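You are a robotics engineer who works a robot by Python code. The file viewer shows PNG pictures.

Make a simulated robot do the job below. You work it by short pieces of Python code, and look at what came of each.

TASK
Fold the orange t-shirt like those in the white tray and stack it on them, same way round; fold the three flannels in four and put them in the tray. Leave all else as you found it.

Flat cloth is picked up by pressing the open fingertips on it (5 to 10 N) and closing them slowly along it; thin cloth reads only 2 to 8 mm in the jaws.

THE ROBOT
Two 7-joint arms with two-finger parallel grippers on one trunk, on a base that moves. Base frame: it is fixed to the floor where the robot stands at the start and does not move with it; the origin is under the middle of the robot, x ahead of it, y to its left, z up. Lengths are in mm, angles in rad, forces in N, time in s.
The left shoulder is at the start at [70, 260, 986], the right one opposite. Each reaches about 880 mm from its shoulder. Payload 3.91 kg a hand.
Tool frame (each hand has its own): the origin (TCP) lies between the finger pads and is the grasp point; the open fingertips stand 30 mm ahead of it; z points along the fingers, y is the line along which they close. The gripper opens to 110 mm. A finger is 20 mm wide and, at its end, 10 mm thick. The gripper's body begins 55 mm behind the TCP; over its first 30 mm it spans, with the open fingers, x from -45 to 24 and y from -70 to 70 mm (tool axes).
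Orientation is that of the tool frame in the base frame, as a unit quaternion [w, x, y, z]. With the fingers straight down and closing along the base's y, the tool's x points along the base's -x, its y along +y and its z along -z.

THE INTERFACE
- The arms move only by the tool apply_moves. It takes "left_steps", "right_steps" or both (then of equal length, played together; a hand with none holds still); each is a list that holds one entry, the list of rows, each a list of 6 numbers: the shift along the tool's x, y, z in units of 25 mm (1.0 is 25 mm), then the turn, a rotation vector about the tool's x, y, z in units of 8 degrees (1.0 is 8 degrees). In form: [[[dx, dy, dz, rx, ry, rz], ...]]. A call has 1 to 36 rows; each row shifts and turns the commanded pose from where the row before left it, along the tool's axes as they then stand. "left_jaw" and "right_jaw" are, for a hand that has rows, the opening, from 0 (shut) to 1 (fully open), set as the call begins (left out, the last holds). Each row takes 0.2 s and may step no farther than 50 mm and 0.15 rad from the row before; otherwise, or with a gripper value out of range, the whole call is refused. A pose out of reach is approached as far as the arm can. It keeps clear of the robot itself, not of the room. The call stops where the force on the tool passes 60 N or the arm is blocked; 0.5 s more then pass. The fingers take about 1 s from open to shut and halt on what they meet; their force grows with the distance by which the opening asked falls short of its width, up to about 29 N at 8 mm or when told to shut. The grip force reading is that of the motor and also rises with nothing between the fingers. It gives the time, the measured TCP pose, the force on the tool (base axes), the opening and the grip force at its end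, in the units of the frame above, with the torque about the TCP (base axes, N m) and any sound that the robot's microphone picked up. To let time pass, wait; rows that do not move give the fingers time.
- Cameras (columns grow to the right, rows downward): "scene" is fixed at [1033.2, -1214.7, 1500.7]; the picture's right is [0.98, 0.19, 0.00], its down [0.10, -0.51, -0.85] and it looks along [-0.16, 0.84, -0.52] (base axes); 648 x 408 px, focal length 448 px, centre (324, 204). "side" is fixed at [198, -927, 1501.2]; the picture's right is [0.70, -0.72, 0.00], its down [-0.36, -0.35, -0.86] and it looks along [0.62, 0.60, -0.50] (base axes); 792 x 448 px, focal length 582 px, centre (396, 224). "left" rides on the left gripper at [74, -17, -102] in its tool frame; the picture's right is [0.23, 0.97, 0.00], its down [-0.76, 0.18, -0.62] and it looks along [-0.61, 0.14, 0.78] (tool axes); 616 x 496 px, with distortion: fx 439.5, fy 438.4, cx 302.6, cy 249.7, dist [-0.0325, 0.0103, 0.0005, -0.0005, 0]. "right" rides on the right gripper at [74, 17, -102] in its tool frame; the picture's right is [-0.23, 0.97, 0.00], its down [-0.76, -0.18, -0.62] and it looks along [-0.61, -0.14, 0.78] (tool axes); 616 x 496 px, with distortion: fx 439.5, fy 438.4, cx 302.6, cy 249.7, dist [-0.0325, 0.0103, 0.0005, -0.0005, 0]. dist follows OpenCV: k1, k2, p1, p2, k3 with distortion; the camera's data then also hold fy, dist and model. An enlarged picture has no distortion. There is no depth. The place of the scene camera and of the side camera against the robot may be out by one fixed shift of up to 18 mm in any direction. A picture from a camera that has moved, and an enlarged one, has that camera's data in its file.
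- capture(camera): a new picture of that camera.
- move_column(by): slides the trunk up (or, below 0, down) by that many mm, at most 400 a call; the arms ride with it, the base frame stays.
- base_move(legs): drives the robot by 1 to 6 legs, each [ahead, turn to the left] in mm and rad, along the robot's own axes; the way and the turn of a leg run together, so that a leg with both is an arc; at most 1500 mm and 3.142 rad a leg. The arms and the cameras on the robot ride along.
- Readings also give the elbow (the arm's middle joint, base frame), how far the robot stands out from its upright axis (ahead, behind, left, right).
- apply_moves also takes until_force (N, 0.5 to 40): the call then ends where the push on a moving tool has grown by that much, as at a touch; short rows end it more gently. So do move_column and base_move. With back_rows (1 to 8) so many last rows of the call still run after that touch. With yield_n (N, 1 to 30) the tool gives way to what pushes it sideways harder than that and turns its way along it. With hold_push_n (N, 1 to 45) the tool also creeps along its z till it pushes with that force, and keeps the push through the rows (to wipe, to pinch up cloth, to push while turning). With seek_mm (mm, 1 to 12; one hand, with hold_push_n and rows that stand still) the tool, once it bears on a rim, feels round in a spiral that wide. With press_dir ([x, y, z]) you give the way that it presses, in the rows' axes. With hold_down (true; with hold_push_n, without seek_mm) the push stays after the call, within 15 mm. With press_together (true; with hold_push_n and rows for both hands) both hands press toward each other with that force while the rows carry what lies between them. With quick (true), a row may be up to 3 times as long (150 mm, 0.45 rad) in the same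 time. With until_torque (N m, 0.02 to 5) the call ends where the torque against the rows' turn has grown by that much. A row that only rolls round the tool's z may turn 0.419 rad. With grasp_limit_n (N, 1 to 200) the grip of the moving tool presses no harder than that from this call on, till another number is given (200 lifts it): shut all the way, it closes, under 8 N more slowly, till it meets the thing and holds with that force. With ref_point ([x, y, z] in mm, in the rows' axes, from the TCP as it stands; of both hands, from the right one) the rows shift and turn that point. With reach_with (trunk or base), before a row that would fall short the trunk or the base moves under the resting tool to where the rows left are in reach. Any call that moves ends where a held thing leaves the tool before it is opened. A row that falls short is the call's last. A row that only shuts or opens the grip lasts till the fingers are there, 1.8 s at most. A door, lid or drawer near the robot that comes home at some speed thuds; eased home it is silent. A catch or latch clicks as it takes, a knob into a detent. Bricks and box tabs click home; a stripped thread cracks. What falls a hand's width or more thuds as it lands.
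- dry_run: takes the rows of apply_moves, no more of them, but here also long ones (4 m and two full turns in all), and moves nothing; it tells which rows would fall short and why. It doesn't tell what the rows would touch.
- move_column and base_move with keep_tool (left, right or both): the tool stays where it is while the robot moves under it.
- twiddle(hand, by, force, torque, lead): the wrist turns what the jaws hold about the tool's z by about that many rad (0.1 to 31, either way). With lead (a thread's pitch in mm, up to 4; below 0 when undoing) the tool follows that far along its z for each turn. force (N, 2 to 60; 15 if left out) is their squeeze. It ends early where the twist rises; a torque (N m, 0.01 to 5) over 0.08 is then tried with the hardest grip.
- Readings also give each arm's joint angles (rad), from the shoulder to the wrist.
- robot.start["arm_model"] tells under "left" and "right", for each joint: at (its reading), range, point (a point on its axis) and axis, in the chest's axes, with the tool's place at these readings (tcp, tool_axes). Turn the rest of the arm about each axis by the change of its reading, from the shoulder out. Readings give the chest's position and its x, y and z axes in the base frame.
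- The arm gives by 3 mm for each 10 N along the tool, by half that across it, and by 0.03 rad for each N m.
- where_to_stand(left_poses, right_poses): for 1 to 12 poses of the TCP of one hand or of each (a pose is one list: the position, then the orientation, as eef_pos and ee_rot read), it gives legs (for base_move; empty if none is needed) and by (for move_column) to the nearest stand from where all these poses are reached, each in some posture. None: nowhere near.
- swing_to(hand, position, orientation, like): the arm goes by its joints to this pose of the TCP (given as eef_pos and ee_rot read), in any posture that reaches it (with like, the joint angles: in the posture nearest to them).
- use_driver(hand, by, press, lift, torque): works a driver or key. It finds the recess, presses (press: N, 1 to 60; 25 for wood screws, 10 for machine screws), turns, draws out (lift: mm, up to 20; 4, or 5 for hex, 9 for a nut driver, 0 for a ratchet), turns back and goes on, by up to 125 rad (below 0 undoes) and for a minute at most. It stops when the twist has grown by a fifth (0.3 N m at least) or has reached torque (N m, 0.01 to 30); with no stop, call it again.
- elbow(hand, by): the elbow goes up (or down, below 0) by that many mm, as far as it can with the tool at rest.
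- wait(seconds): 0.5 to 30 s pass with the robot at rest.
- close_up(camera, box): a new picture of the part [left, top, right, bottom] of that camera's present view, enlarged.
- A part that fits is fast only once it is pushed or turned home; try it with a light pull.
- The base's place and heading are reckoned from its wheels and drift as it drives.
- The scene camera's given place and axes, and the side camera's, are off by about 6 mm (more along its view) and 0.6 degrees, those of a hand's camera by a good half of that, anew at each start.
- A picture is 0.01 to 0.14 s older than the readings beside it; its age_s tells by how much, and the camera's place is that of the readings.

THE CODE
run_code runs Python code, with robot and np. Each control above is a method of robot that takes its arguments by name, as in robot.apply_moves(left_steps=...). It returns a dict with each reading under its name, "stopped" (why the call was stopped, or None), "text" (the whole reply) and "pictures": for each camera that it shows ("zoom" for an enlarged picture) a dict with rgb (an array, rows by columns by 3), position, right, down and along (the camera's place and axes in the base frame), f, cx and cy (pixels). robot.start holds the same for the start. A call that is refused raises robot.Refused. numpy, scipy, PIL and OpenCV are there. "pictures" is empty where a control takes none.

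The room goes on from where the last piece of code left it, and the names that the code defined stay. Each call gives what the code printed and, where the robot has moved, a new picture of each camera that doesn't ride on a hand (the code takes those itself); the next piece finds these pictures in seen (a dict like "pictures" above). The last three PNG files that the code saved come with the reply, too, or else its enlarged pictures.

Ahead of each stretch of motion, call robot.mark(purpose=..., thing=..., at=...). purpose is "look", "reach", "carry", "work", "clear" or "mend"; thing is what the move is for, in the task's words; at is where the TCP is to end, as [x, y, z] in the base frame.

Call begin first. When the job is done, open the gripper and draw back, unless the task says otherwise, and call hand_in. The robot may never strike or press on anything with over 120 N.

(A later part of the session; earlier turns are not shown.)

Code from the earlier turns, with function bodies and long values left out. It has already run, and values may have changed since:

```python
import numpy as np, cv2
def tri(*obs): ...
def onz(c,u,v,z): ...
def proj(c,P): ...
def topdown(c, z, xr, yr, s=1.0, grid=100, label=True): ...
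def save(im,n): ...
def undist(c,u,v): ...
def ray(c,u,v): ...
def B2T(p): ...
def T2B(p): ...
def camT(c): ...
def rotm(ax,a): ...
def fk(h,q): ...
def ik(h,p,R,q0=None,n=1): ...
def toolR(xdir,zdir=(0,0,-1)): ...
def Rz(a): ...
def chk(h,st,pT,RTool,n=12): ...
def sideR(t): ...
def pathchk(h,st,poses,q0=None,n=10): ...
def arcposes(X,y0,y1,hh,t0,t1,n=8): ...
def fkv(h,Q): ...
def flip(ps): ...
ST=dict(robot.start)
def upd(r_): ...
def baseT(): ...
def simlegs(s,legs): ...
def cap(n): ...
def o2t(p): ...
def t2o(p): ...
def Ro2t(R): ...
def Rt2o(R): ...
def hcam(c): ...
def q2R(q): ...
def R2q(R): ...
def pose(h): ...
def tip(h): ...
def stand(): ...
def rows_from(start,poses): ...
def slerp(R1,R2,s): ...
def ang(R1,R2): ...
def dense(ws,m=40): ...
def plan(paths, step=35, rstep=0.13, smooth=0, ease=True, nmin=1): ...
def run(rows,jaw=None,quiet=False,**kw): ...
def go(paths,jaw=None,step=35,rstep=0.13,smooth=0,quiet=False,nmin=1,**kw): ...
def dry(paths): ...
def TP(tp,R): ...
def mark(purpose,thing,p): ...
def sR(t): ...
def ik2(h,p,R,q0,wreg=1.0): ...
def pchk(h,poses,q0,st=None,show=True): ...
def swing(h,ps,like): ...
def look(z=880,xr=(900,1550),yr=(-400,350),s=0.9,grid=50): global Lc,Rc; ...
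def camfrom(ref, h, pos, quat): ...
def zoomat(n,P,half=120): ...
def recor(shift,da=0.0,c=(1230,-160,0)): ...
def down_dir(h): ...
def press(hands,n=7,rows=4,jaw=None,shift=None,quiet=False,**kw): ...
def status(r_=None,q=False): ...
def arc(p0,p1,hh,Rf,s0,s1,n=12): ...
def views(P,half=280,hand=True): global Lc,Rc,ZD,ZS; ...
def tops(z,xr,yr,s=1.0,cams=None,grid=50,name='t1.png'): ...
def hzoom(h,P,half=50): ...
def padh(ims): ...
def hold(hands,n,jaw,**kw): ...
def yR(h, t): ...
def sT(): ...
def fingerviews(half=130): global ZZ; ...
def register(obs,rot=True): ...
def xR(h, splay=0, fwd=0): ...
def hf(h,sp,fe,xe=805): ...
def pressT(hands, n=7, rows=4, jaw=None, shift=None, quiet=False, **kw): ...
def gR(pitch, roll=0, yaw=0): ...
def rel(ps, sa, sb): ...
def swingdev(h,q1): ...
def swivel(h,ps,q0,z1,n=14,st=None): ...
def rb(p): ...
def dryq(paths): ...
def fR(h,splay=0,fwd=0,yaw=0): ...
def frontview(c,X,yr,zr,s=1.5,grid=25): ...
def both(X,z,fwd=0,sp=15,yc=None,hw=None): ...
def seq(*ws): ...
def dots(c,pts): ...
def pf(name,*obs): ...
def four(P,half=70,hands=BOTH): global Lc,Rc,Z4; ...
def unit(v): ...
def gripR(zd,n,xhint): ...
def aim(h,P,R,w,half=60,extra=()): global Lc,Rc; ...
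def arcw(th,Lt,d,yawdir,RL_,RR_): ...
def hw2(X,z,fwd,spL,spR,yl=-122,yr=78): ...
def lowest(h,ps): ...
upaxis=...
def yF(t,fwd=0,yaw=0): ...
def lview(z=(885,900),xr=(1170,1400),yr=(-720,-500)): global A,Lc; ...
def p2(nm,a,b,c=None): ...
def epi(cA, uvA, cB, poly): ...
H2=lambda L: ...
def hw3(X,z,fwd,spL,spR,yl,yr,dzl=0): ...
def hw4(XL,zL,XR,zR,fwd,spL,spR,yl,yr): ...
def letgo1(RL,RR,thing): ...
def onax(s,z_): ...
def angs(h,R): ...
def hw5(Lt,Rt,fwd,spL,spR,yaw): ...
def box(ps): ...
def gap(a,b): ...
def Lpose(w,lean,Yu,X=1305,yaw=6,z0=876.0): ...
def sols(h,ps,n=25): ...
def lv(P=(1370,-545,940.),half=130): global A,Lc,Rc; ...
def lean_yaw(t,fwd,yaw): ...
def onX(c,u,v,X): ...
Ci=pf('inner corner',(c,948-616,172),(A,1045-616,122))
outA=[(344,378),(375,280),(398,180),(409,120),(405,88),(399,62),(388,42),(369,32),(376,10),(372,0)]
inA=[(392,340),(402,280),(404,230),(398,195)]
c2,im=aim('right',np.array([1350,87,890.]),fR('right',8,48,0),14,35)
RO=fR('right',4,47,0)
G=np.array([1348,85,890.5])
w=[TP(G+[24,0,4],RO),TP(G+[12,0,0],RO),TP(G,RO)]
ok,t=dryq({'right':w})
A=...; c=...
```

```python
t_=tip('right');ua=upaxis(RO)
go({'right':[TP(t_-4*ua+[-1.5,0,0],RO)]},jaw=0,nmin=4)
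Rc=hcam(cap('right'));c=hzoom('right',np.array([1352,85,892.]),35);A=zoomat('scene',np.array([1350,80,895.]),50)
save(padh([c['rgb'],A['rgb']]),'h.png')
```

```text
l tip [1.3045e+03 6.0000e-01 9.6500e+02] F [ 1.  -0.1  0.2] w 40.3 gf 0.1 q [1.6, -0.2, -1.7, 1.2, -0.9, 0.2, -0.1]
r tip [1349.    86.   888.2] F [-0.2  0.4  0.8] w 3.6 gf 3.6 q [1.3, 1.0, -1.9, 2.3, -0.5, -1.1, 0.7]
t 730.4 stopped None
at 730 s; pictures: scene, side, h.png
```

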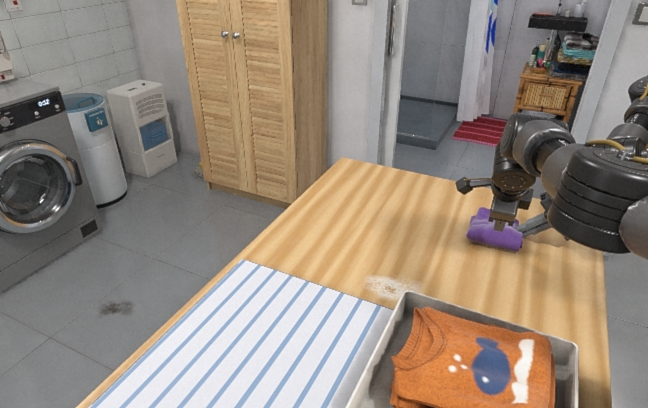

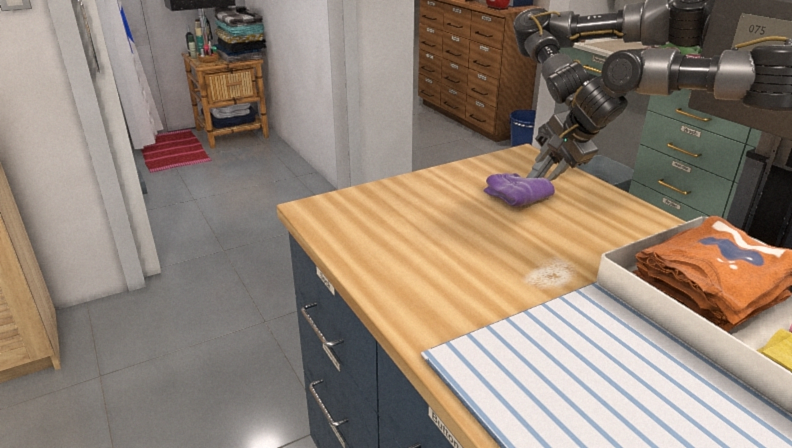

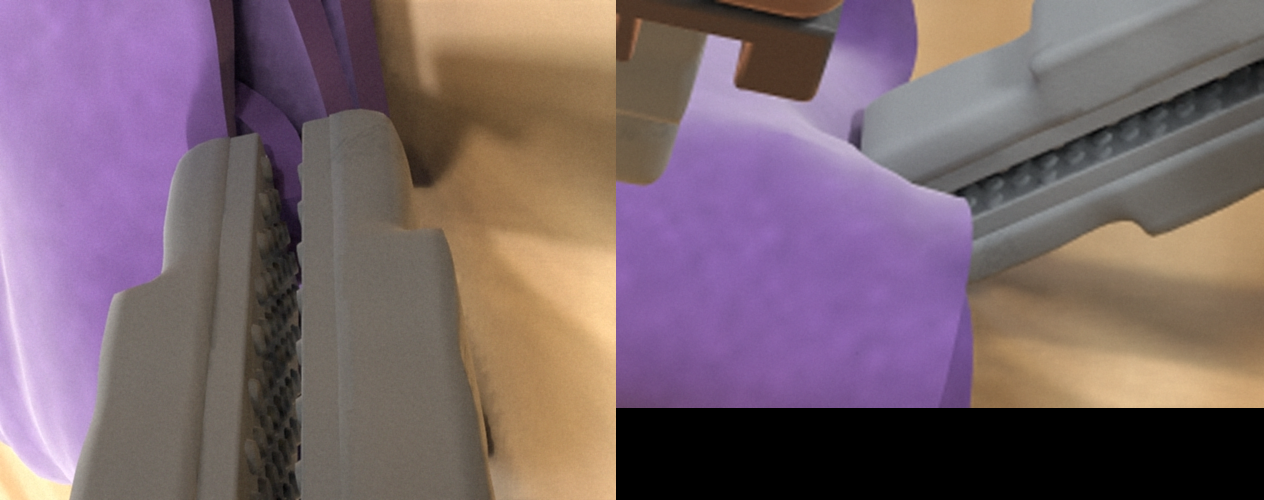

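```python
hold(['right'],2,0,quiet=True)
w=[TP([1360,93,891],RO),TP([1362,110,892],RO),TP([1356,124,891],RO)]
ok,t=dryq({'right':w});print(t)
if ok:
    go({'right':w},step=8,smooth=2)
    Rc=hcam(cap('right'));c=hzoom('right',np.array([1352,85,892.]),60);A=zoomat('scene',np.array([1320,70,895.]),100)
    save(padh([c['rgb'],A['rgb']]),'h.png')
```

```text
every row is in reach
l tip [1.3044e+03 6.0000e-01 9.6490e+02] F [0.9 0.  0.2] w 40.3 gf 0.1 q [1.6, -0.2, -1.7, 1.2, -0.9, 0.2, -0.1]
r tip [1356.6  123.4  890.8] F [ 0.2 -0.   0.3] w 3.6 gf 3.4 q [1.2, 1.2, -1.8, 2.3, -0.4, -1.0, 0.4]
t 732.7 stopped None
at 733 s; pictures: scene, side, h.png
```

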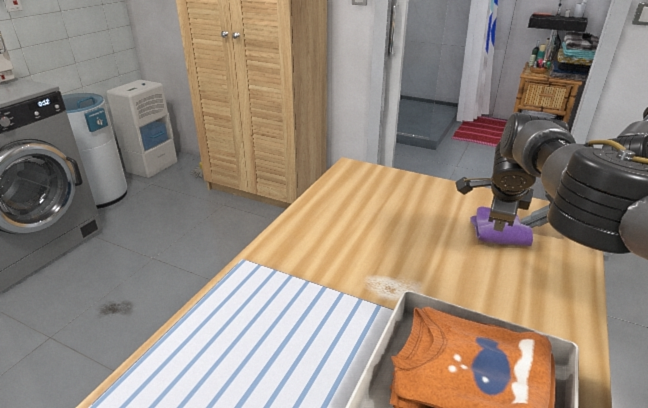

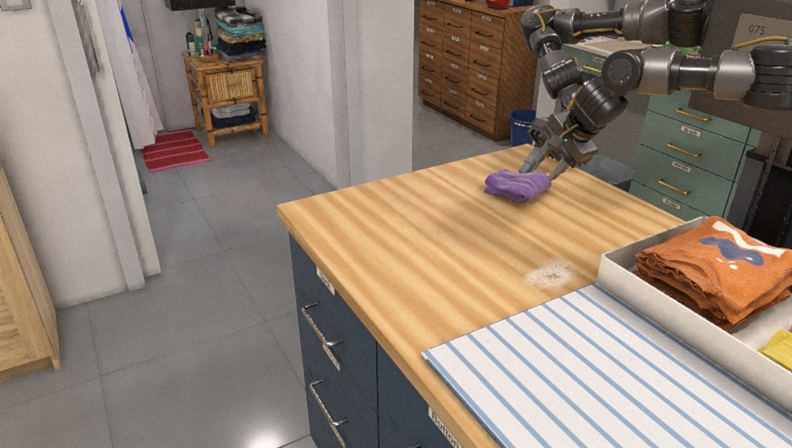

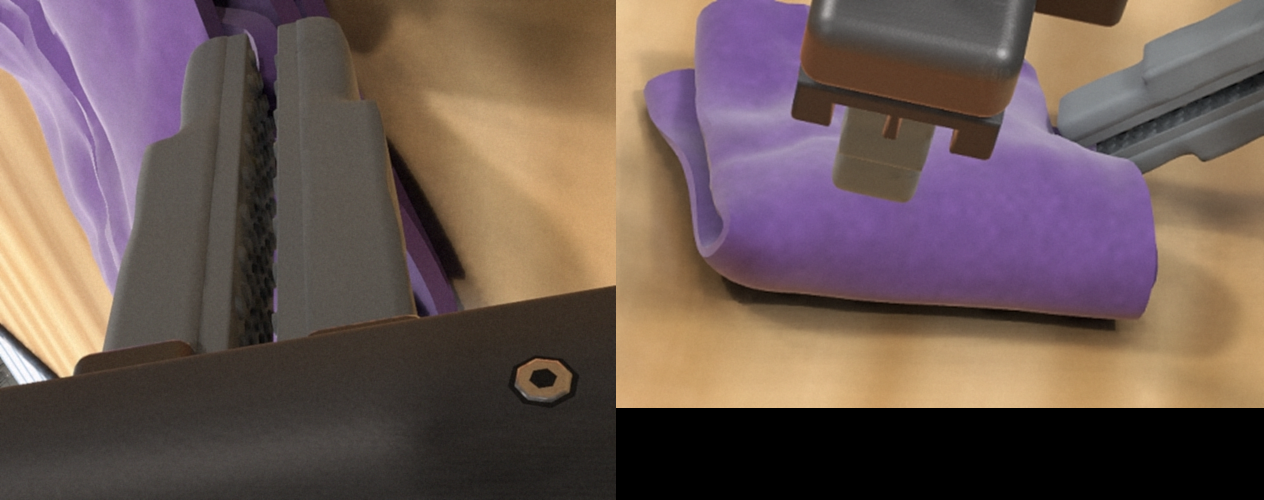

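```python
Lc=hcam(cap('left'));Rc=hcam(cap('right'));c=hzoom('right',np.array([1345,140,890.]),50)
save(padh([Rc['rgb'],c['rgb']]),'h.png')
A=zoomat('side',np.array([1315,90,895.]),90);save(padh([Lc['rgb'],A['rgb']]),'z.png')
```

```text
at 733 s; pictures: h.png, z.png
```

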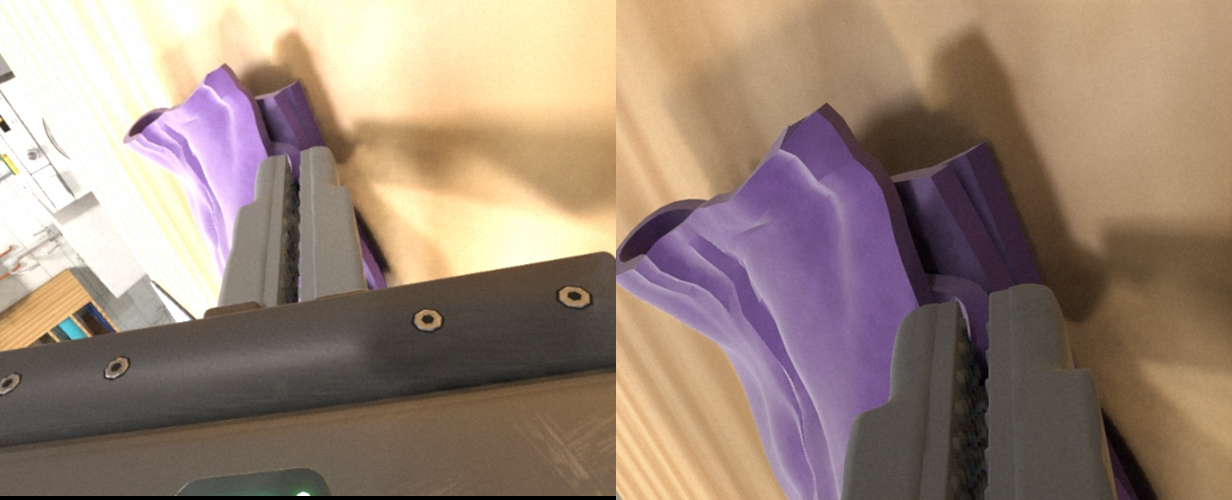

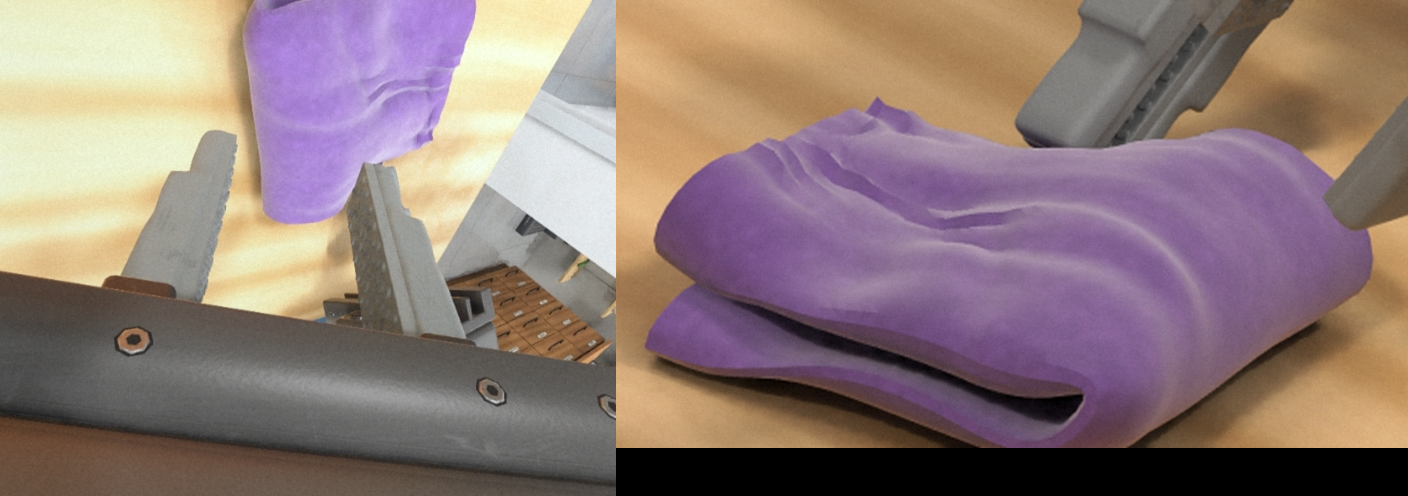

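```python
S1,S2=onz(Lc,246,50,888),onz(Lc,262,195,888);print(S1.round(),S2.round())
print('bottom corner',onz(c,985-616,146,879).round(),'outer corner',onz(c,826-616,105,898).round(),'L1 edge',onz(Rc,385,275,879).round())
ex=unit(S2-S1);ey=np.array([-ex[1],ex[0],0]);yawP=np.degrees(np.arctan2(ex[1],ex[0]));print(yawP)
Pp=S2-26*ex+36*ey;Pp[2]=893;print(Pp.round())
RPn=yF(42,0,yawP)
print(gap(TP(Pp,RPn),pose('right')),gap(TP(Pp+[0,0,30],RPn),pose('right')),lowest('left',TP(Pp,RPn)))
pchk('left',[TP(Pp,RPn)],ST['left_joint angles'])
```

```text
[1285.   12.  888.] [1364.   39.  888.]
bottom corner [1352.  153.  879.] outer corner [1345.  167.  898.] L1 edge [1377.   78.  879.]
18.483510056159997
[1328.   64.  893.]
10.0 28.0 (array([1405.,  -25.,  909.]), np.float64(-78.0))
left [1334   45  915] 0.0 [ 1.28 -0.21 -1.55  1.22 -0.78 -0.33 -0.08] elbow [1431 -356 1123]
at 733 s; pictures: none, as the robot has not moved
```

```python
Pp=S2-28*ex+33*ey;Pp[2]=893
RO2=fR('right',14,42,8);tr=tip('right')
print(gap(TP(Pp,RPn),TP(tr,RO2)),lowest('right',TP(tr,RO2)))
ws=[{'left':TP(Pp+[-6,-18,58],slerp(pose('left')[1],RPn,0.7)),'right':TP(tr,slerp(RO,RO2,0.7))},{'left':TP(Pp+[0,0,30],RPn),'right':TP(tr,RO2)}]
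ok,t=dryq(seq(*ws));print(t)
if ok:
    mark('mend','purple flannel',TP(Pp,RPn)[0])
    go(seq(*ws),jaw={'left':14},step=16,smooth=2,quiet=True)
    go({'left':[TP(Pp+[0,0,-4],RPn)]},step=5,until_force=3.5)
    tr=tip('right')
    go({'right':[TP(tr+15*ey+4*ex+[0,0,1],RO2),TP(tr+32*ey+1*ex,RO2)]},step=5,until_force=3)
    Lc=hcam(cap('left'));Rc=hcam(cap('right'));c=hzoom('right',np.array([1345,140,890.]),60)
    save(padh([Rc['rgb'],c['rgb']]),'h.png')
    A=zoomat('side',np.array([1315,90,895.]),90);save(padh([Lc['rgb'],A['rgb']]),'z.png')
```

```text
32.0 (array([1453.,  181.,  901.]), np.float64(102.0))
every row is in reach
l tip [1326.5   61.6  898.6] F [ 1.7 -0.4  3.2] w 13.9 gf 0.0 q [1.4, -0.2, -1.8, 1.3, -0.6, -0.2, 0.1]
r tip [1357.   123.4  890.2] F [ 0.3 -0.   0.4] w 3.6 gf 3.3 q [1.3, 1.3, -1.8, 2.2, -0.4, -0.5, 0.3]
t 736.5 stopped stopped in row 8 (left hand): the force on the tool changed by as much as was asked; the commanded pose now lies on the row's line, as far along as the tool got | stopped in row 8 (left hand): the force on the tool changed by as much as was asked; the commanded pose now lies on the row's line, as far along as the tool got
l tip [1326.6   61.5  898.7] F [1.8 0.3 2.7] w 13.9 gf 0.0 q [1.4, -0.2, -1.8, 1.3, -0.6, -0.2, 0.1]
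r tip [1347.8  154.   890.9] F [0.1 0.  0.6] w 3.6 gf 4.6 q [1.3, 1.4, -1.7, 2.2, -0.4, -0.4, 0.2]
t 738.5 stopped None
at 738 s; pictures: scene, side, h.png, z.png
```

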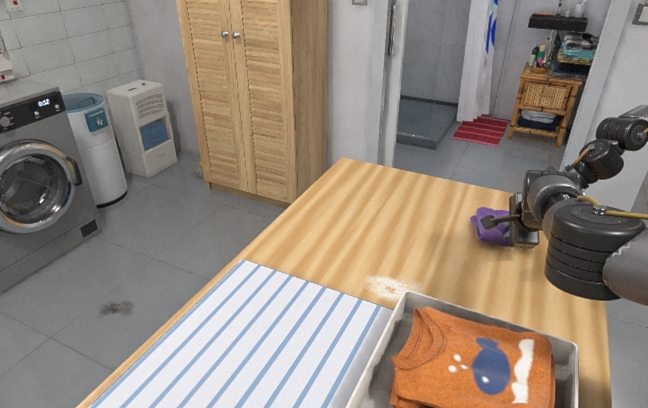

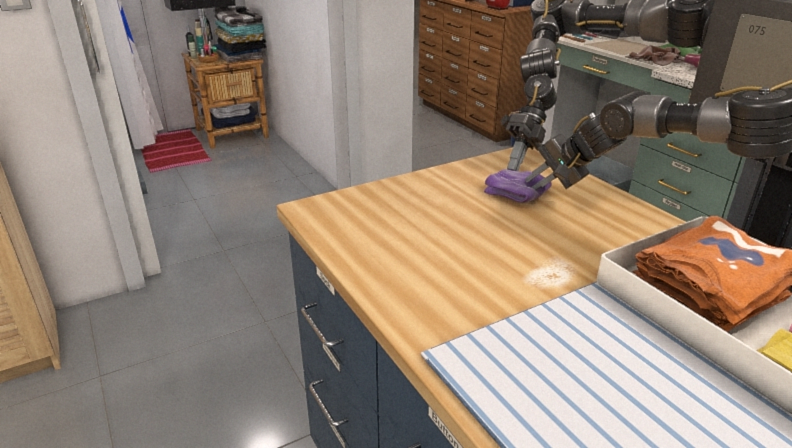

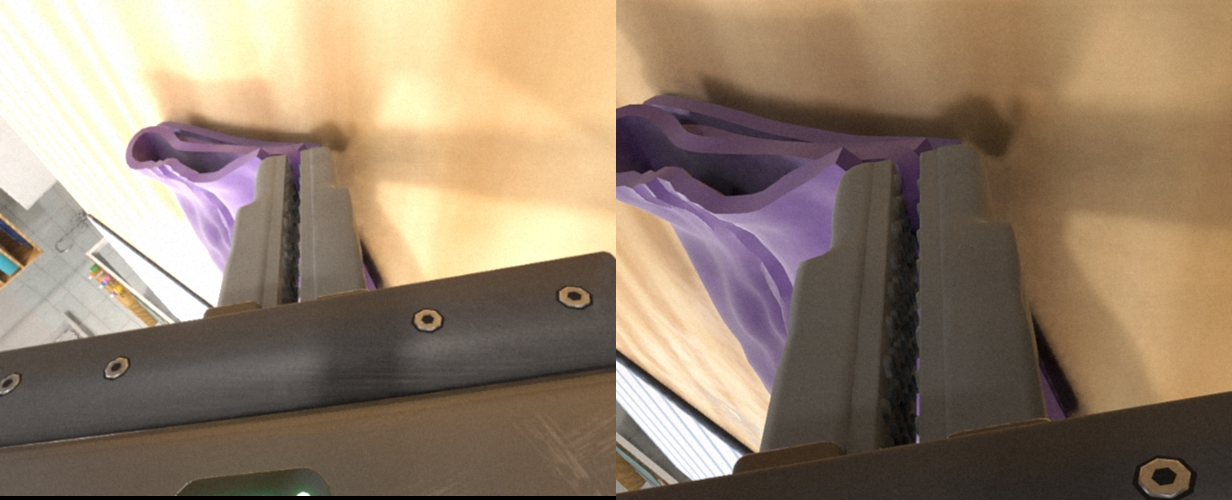

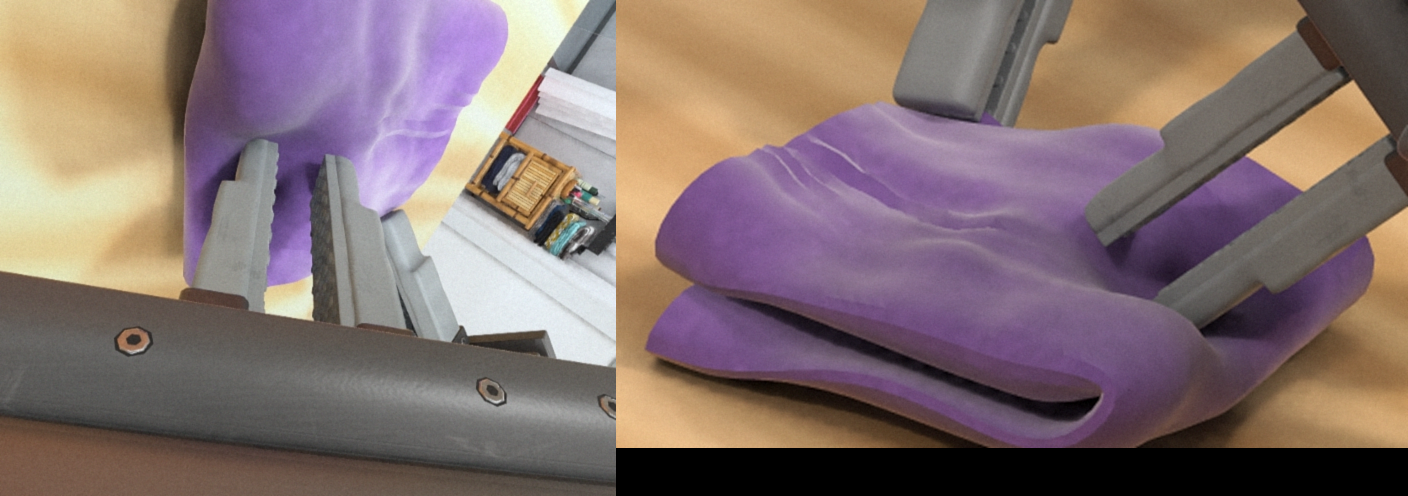

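```python
def Lpose2(w,lean,S,du,yaw,z0=874.3):
    # S: point on the spine, du: distance of the upper fingertip's inner edge from the spine
    R=yF(lean,0,yaw);y=R[:,1];yh=unit(y*[1,1,0])
    U=np.array([S[0],S[1],0.])+du*yh;c_=U-w/2*y;c_[2]=z0+(w/2+10)*y[2]
    return TP(c_,R)
tr=tip('right');tl=tip('left')
mark('clear','purple flannel',TP(tr+40*ex+[0,0,30],RO2)[0])
go({'right':[TP(tr+4*upaxis(RO2)+2*ex,RO2)]},jaw=14,nmin=2,quiet=True)
tr=tip('right')
Sm=np.array([1319,23.5,0]);Rpin=fR('right',35,0,yawP);Ppin=Sm+56*ey-2*ex+[0,0,893]
L0=Lpose2(54,33,Sm,43,yawP)
ws=[{'left':TP(tl+[0,-3,16],RPn),'right':TP(tr+18*ex+[0,0,4],RO2)},
    {'left':TP(tl+[0,-18,48],yF(38,0,yawP)),'right':TP(tr+20*ex+[0,0,45],slerp(RO2,Rpin,0.25))},
    {'left':(L0[0]-8*ey+[0,0,42],L0[1]),'right':TP(Ppin+35*ey+15*ex+[0,0,58],slerp(RO2,Rpin,0.85))}]
print([gap(w_['left'],w_['right']) for w_ in ws]);pchk('left',[L0,Lpose2(12,39,Sm,47,yawP)],ST['left_joint angles'])
ok,t=dryq(seq(*ws));print(t)
if ok:
    go(seq(ws[0]),step=12,quiet=True)
    mark('reach','purple flannel',L0[0])
    go(seq(*ws[1:]),jaw={'left':54,'right':44},step=18,smooth=2)
    four(np.array([1300,85,895.]),100)
```

```text
[np.float64(72.0), np.float64(85.0), np.float64(67.0)]
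left [1318   27  920] 0.0 [ 1.38 -0.27 -1.57  1.08 -0.94 -0.21 -0.03] elbow [1430 -335 1157]
left [1312   46  908] 0.0 [ 1.3  -0.26 -1.54  1.05 -0.82 -0.25 -0.14] elbow [1436 -337 1130]
every row is in reach
l tip [1315.8   36.   936.3] F [ 1.3 -0.5  0.3] w 54.1 gf 0.1 q [1.6, -0.2, -1.7, 1.2, -0.9, -0.1, 0.2]
r tip [1302.7  113.2  951. ] F [0.  0.3 0.2] w 43.6 gf 0.2 q [1.6, 0.9, -1.7, 1.5, -1.2, 0.5, 0.4]
t 742.6 stopped None
{'scene': (408, 648), 'side': (448, 792), 'left': (500, 616), 'right': (500, 616)}
at 743 s; pictures: scene, side, z.png, h.png
```

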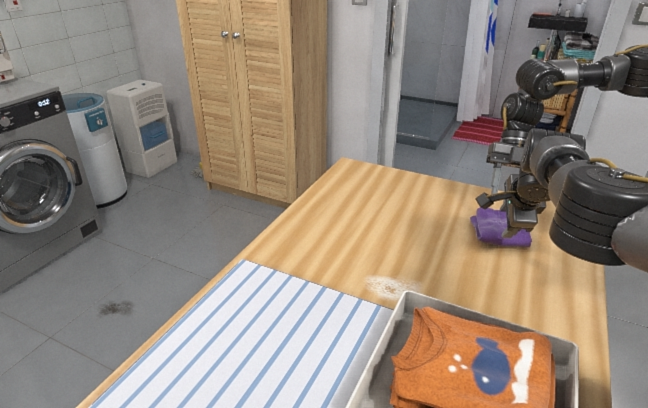

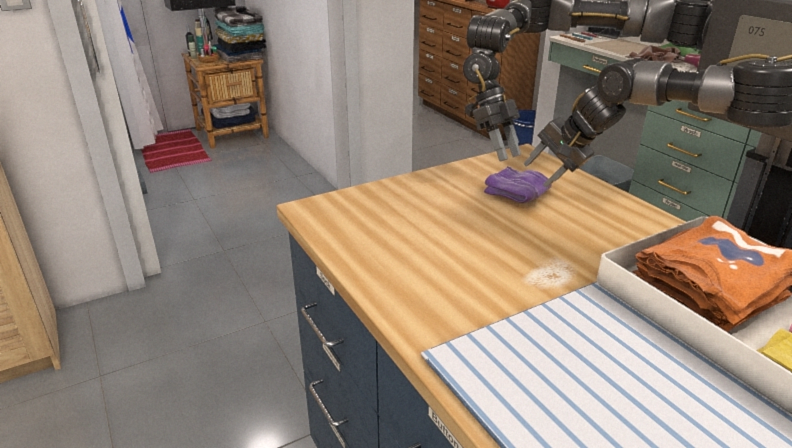

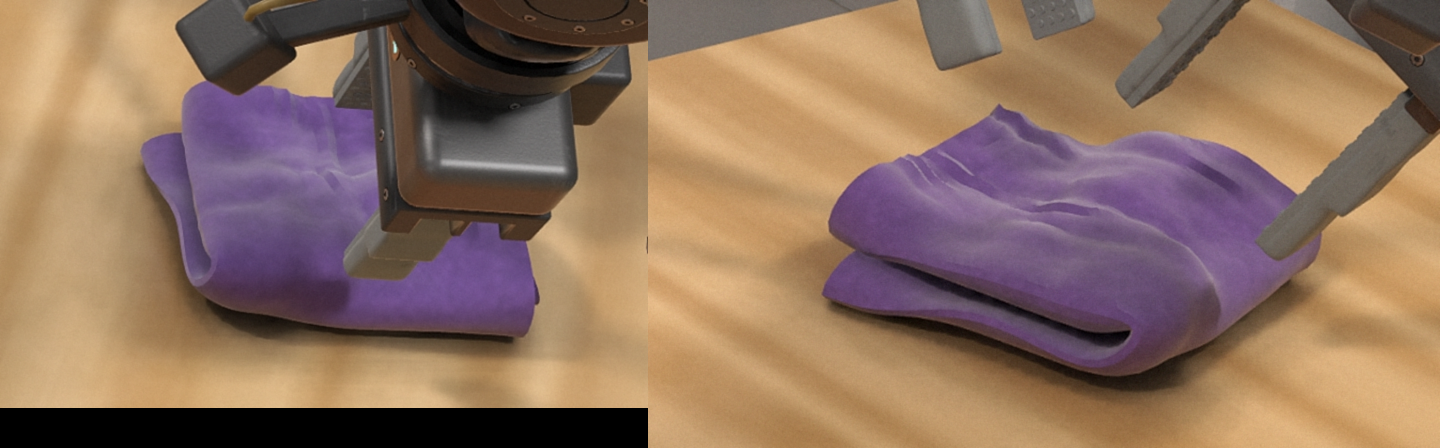

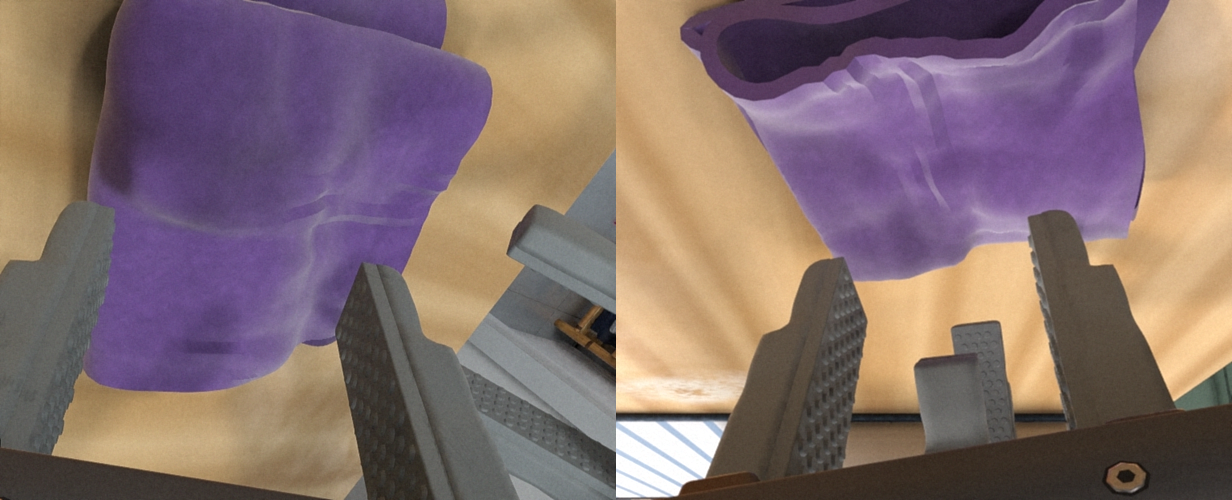

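```python
s_,d_,l_,r_=Z4['scene'],Z4['side'],Z4['left'],Z4['right']
SP=[onz(l_,u,v,886) for u,v in ((112,25),(103,90),(92,165),(85,370))];print(np.round(SP))
print('scene',[onz(s_,u,v,880).round(0) for u,v in ((235,311),(350,329),(525,337))])
pf('closed corner',(s_,196,290),(d_,1105-648,362));print('inner spine',onz(s_,537,303,882).round())
ex=unit(SP[-1]-SP[0]);yawP=np.degrees(np.arctan2(ex[1],ex[0]));print(yawP)
```

```text
[[1282.    8.  886.]
 [1296.   12.  886.]
 [1314.   17.  886.]
 [1378.   43.  886.]]
scene [array([1280.,   23.,  880.]), array([1319.,   30.,  880.]), array([1376.,   53.,  880.])]
closed corner [1266.   16.  888.] [1.5, 1.5]
inner spine [1378.   74.  882.]
19.681184051775798
at 743 s; pictures: none, as the robot has not moved
```

```python
yawP=18.5;ex=np.array([np.cos(np.radians(yawP)),np.sin(np.radians(yawP)),0]);ey=np.array([-ex[1],ex[0],0])
Sm=np.array([1322,21,0.]);Rpin=fR('right',37,0,yawP);Ppin=Sm+61*ey+[0,0,893]
L0=Lpose2(58,33,Sm,46,yawP,z0=874.0);Lend=Lpose2(12,39,Sm,52,yawP)
ws=[{'left':(L0[0]-4*ey+[0,0,22],L0[1]),'right':TP(Ppin+6*ey+[0,0,32],Rpin)},
    {'left':(L0[0]-2*ey+[0,0,10],L0[1]),'right':TP(Ppin+[0,0,14],Rpin)}]
print([gap(w_['left'],w_['right']) for w_ in ws],gap(Lend,TP(Ppin,Rpin)))
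pchk('left',[L0,Lend],ST['left_joint angles'])
ok,t=dryq(seq(*ws));print(t)
if ok:
    go(seq(*ws),jaw={'left':58},step=16,smooth=2,quiet=True)
    go({'right':[TP(Ppin+[0,0,-6],Rpin)]},step=4,until_force=3,quiet=True)
    go({'left':[(L0[0]+[0,0,-1.5],L0[1])]},step=4,until_force=2.5,quiet=True)
    p,R=pose('left');zE=(p+30*R[:,2]-(ST['left_gripper_width']/2+10)*R[:,1])[2];print('zE',zE)
    mark('work','purple flannel',Lend[0])
    for w_,ln,du in ((47,33.5,46),(36,34.5,47)):
        go({'left':[Lpose2(w_,ln,Sm,du,yawP,z0=zE+0.3)]},jaw=w_,nmin=2,quiet=True)
    status()
    four(Sm+30*ey+[0,0,895],70)
```

```text
[np.float64(40.0), np.float64(33.0)] 15.0
left [1320   26  920] 0.0 [ 1.38 -0.26 -1.57  1.11 -0.95 -0.21 -0.01] elbow [1429 -337 1157]
left [1313   48  908] 0.0 [ 1.3  -0.27 -1.54  1.05 -0.83 -0.25 -0.13] elbow [1436 -335 1129]
every row is in reach
l tip [1314.9   39.   904.9] F [ 1.  -0.6  0.5] w 58.1 gf 0.0 q [1.5, -0.3, -1.7, 1.2, -0.8, -0.1, 0.1]
r tip [1302.    78.8  895. ] F [0.2 0.1 2.5] w 43.6 gf 0.1 q [1.5, 0.8, -1.8, 1.3, -1.2, 0.7, 0.3]
t 745.8 stopped stopped in row 6 (right hand): the force on the tool changed by as much as was asked; the commanded pose now lies on the row's line, as far along as the tool got | stopped in row 6 (right hand): the force on the tool changed by as much as was asked; the commanded pose now lies on the row's line, as far along as the tool got
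l tip [1315.    41.   894.9] F [ 1.3 -0.5  0.6] w 58.1 gf 0.0 q [1.5, -0.3, -1.7, 1.1, -0.8, -0.1, 0.1]
r tip [1302.1   79.   895.6] F [-0.2 -0.3  1.9] w 43.6 gf 0.0 q [1.5, 0.8, -1.8, 1.3, -1.2, 0.7, 0.3]
t 747.2 stopped stopped in row 3 (left hand): the force on the tool changed by as much as was asked; the commanded pose now lies on the row's line, as far along as the tool got | stopped in row 3 (left hand): the force on the tool changed by as much as was asked; the commanded pose now lies on the row's line, as far along as the tool got
zE 873.8673677589547
l tip [1311.4   51.4  889.9] F [ 1.1 -0.9  0.6] w 36.3 gf 0.6 q [1.5, -0.3, -1.8, 1.1, -0.8, -0.1, 0.1]
r tip [1302.    79.1  895.5] F [-0.2  0.   2.1] w 43.6 gf 0.0 q [1.5, 0.8, -1.8, 1.3, -1.2, 0.7, 0.3]

{'scene': (408, 648), 'side': (448, 792), 'left': (500, 616), 'right': (500, 616)}
at 749 s; pictures: scene, side, z.png, h.png
```

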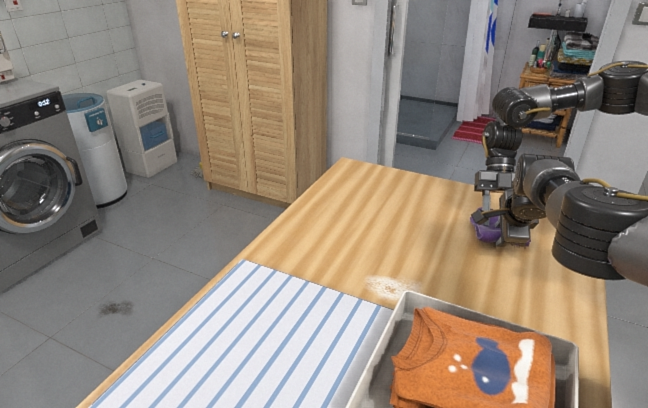

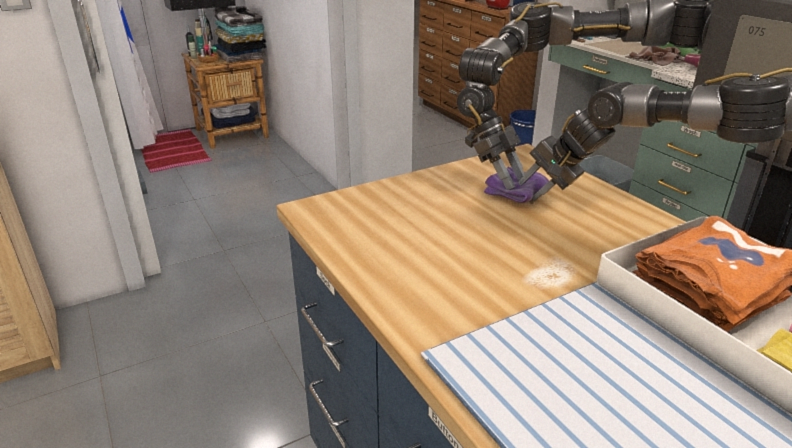

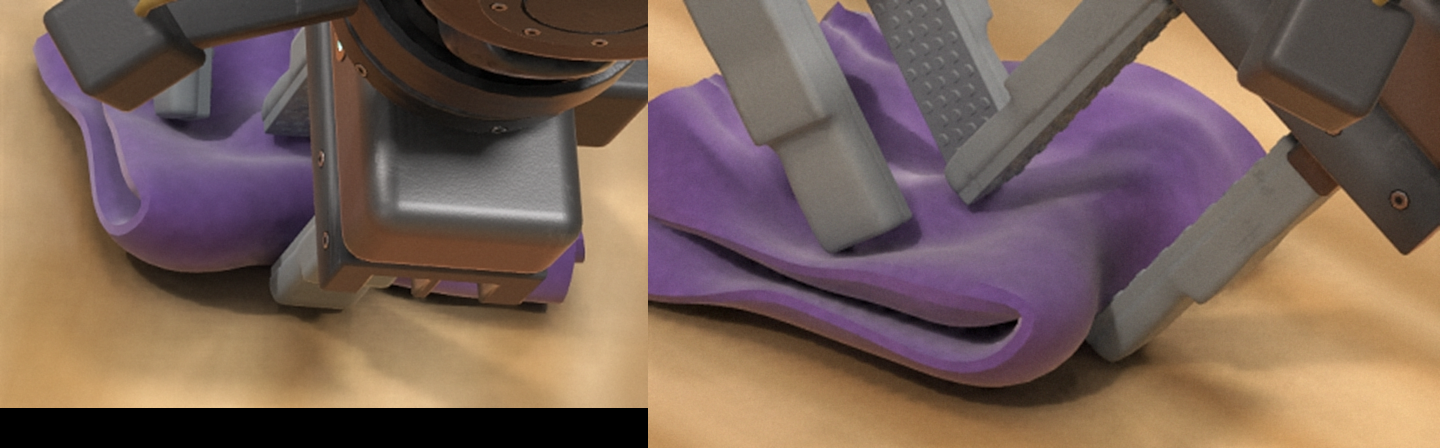

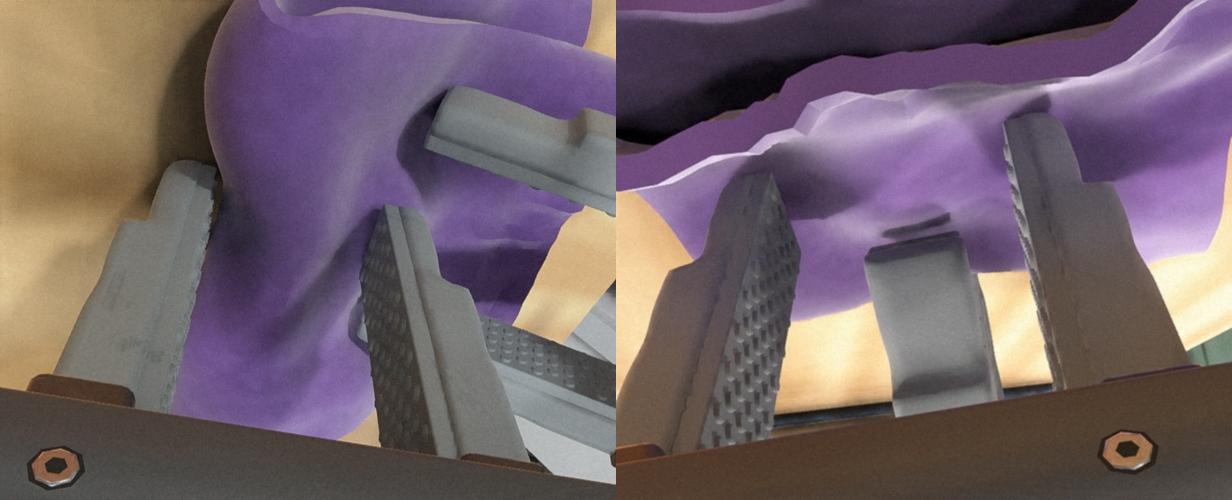

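```python
for w_,ln,du in ((27,36,50),(18,38,51)):
    go({'left':[Lpose2(w_,ln,Sm,du,yawP,z0=zE+0.3)]},jaw=w_,nmin=2,quiet=True)
go({'left':[Lpose2(12,39,Sm,51,yawP,z0=zE+0.8)]},jaw=0,nmin=4)
four(Sm+30*ey+[0,0,895],70)
```

```text
l tip [1306.8   63.9  886.4] F [ 1.5 -3.3  5.7] w 9.9 gf 28.6 q [1.4, -0.3, -1.8, 1.1, -0.7, -0.1, 0.1]
r tip [1302.3   78.7  895.8] F [-0.4  1.   1.4] w 43.6 gf 0.1 q [1.5, 0.8, -1.8, 1.3, -1.2, 0.7, 0.3]
t 751.5 stopped None
{'scene': (408, 648), 'side': (448, 792), 'left': (500, 616), 'right': (500, 616)}
at 752 s; pictures: scene, side, z.png, h.png
```

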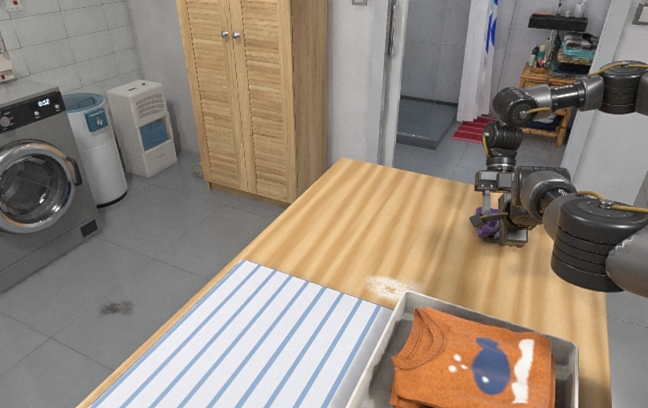

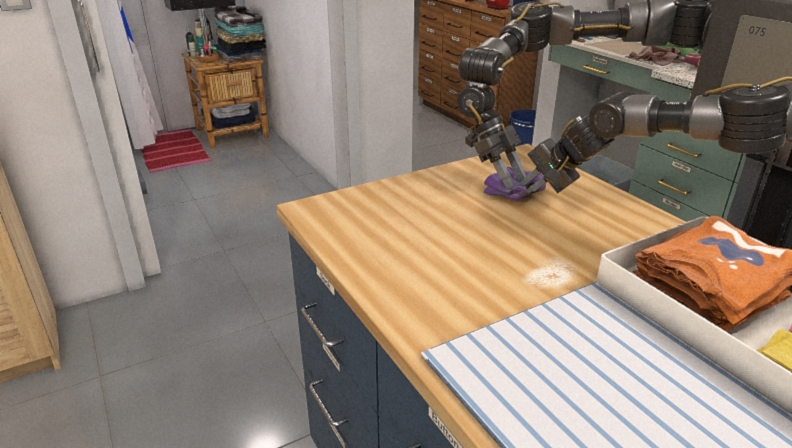

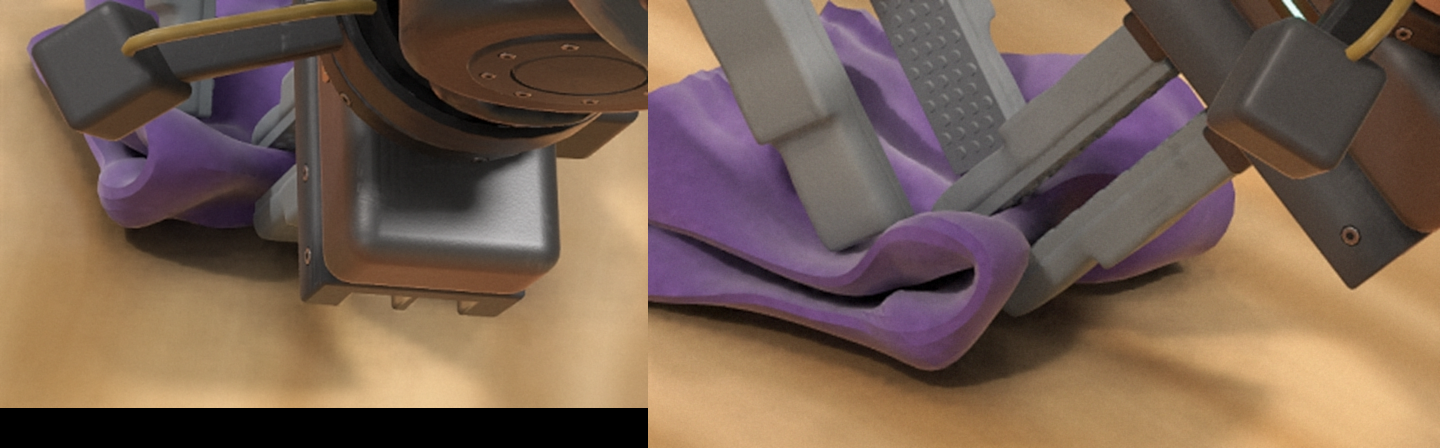

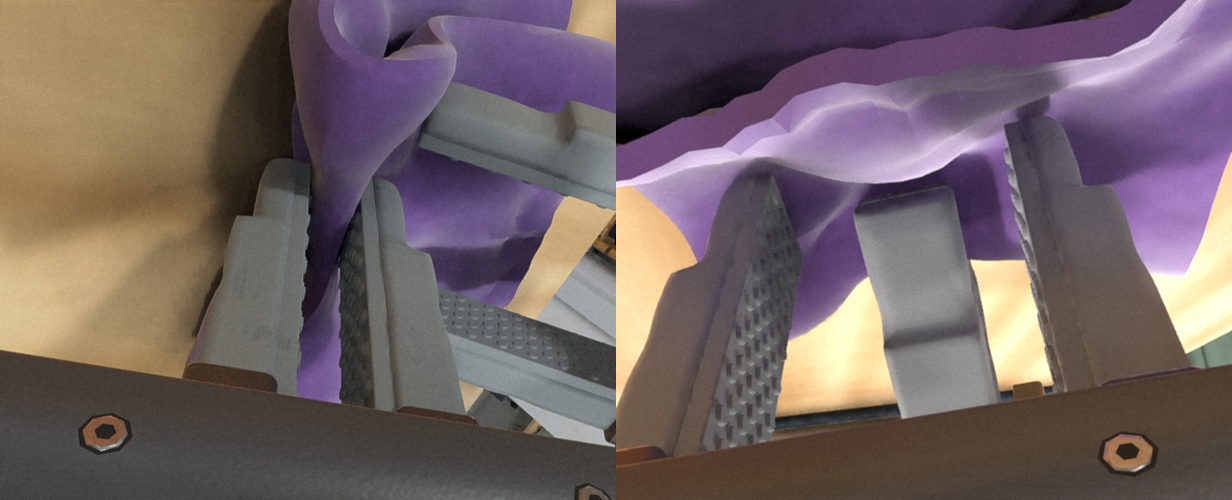

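```python
tl=tip('left');RLc=pose('left')[1];tr=tip('right')
ws=[{'left':TP(tl-2*ey+[0,0,3],RLc),'right':TP(tr+18*ey+[0,0,24],Rpin)},
    {'left':TP([1309,55,915],yF(38,0,18)),'right':TP([1285,165,975],Rpin)},
    {'left':TP([1312,42,965],yF(33,0,15)),'right':TP([1320,195,1030],fR('right',38,3,14))},
    {'left':TP([1312,-18,1010],yF(24,0,8)),'right':TP([1360,205,1075],fR('right',39,6,8))},
    {'left':TP([1308,-85,1045],yF(12,0,0)),'right':TP([1385,205,1100],fR('right',40,8,4))}]
ok,t=dryq(seq(*ws));print(t,[gap(w_['left'],w_['right']) for w_ in ws])
if ok:
    mark('carry','purple flannel',ws[-1]['left'][0])
    go(seq(*ws),step=18,rstep=0.1,smooth=3)
    four(np.array([1306,-80,985.]),110)
```

```text
every row is in reach [np.float64(35.0), np.float64(112.0), np.float64(141.0), np.float64(190.0), np.float64(242.0)]
l tip [1307.5  -84.  1043. ] F [ 0.5 -0.1 -0.8] w 9.6 gf 26.9 q [1.9, -0.2, -1.8, 1.1, -1.2, 0.5, -0.1]
r tip [1384.5  205.9 1098.9] F [-0.2 -0.1  0.2] w 43.6 gf 0.1 q [2.2, 1.3, -2.0, 1.7, -1.3, 0.8, 0.5]
t 756.0 stopped None
{'scene': (408, 648), 'side': (448, 792), 'left': (500, 616), 'right': (500, 616)}
at 756 s; pictures: scene, side, z.png, h.png
```

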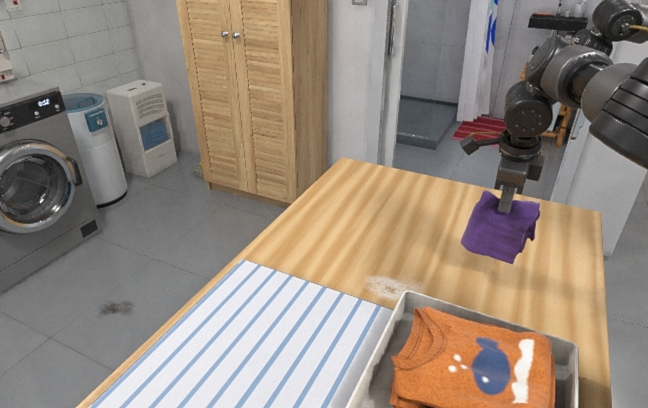

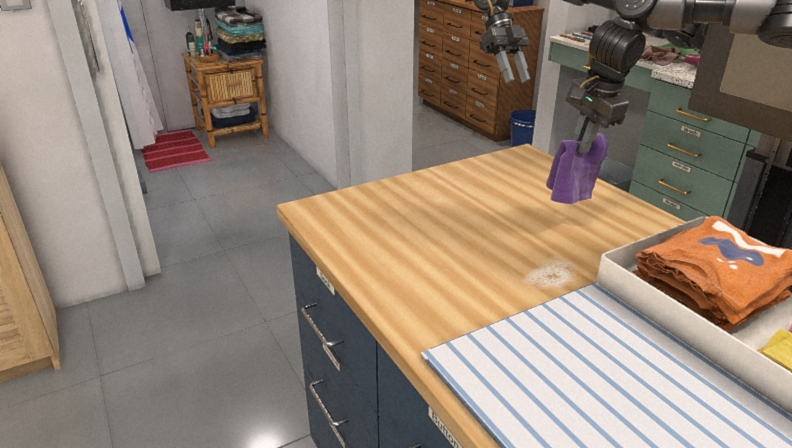

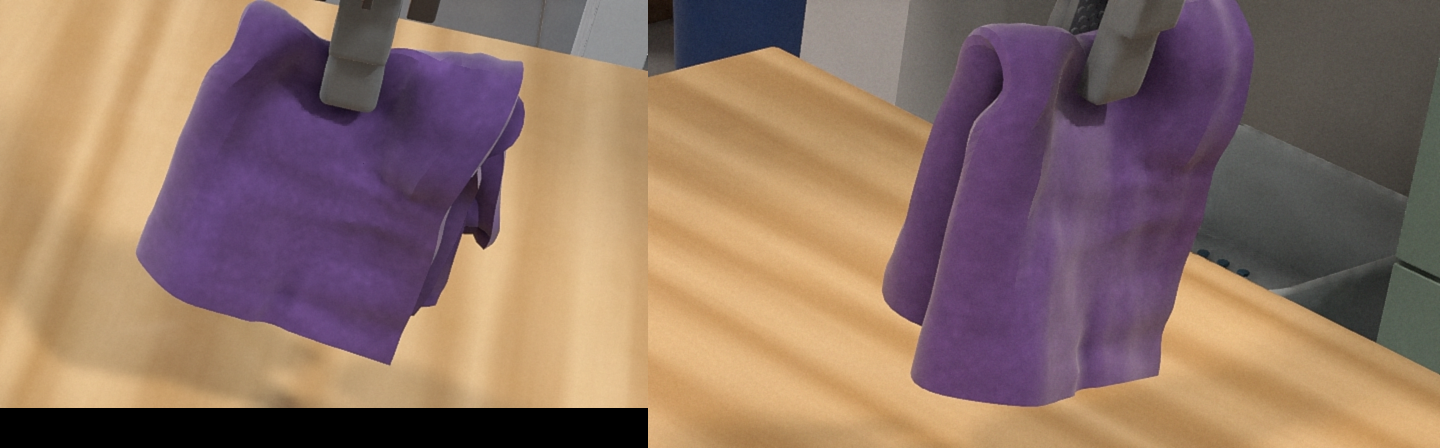

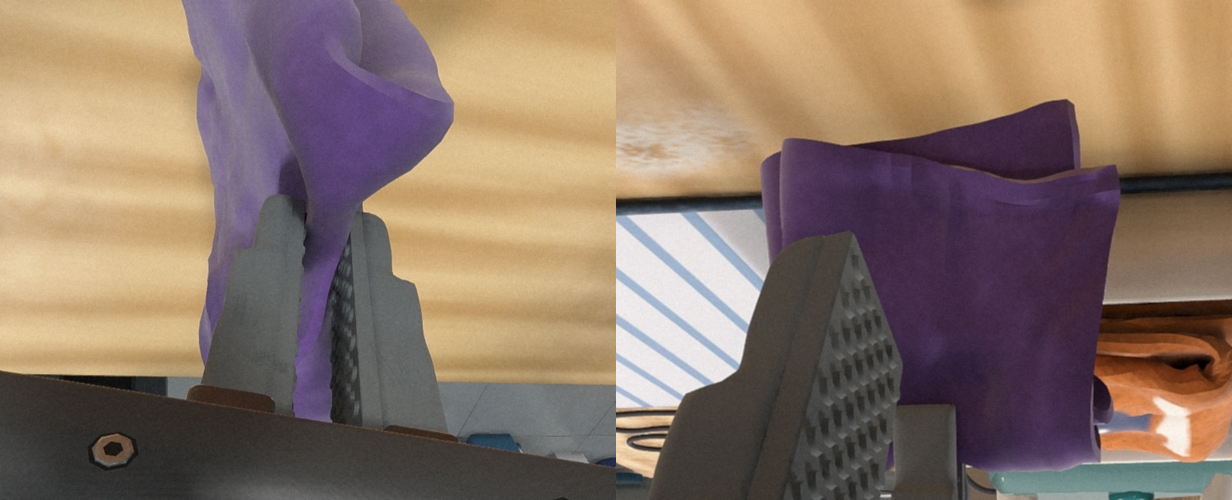

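```python
s_,d_=Z4['scene'],Z4['side']
pf('front open corner',(s_,391,364),(d_,1159-648,375));pf('front crease',(s_,138,255),(d_,912-648,375))
w=[TP([1320,-170,1125],yF(10)),TP([1355,-320,1150],yF(12)),TP([1376,-500,1150],yF(20)),TP([1380,-572,1115],yF(30)),TP([1380,-560,1068],yF(40)),TP([1380,-522,1045],yF(50))]
ok,t=dryq({'left':w});print(t)
if ok:
    mark('carry','purple flannel',TP([1380,-632,930],yF(28))[0])
    go({'left':w[:4]},step=26,smooth=4,quiet=True)
    go({'left':w[4:]},step=14,rstep=0.1,smooth=3)
    lv(P=(1350,-530,960),half=150)
```

```text
front open corner [1346. -106.  930.] [2.9, 2.9]
front crease [1239.  -94.  947.] [1.7, 1.7]
every row is in reach
l tip [1380.3 -522.2 1045.6] F [1.3 0.2 0.4] w 8.9 gf 25.9 q [2.0, 1.2, -2.0, 1.8, -0.8, 0.8, -0.7]
r tip [1384.7  205.7 1099.2] F [-0.1  0.1  0.3] w 43.6 gf 0.1 q [2.2, 1.3, -2.0, 1.7, -1.3, 0.8, 0.5]
t 764.0 stopped None
at 764 s; pictures: scene, side, h.png
```

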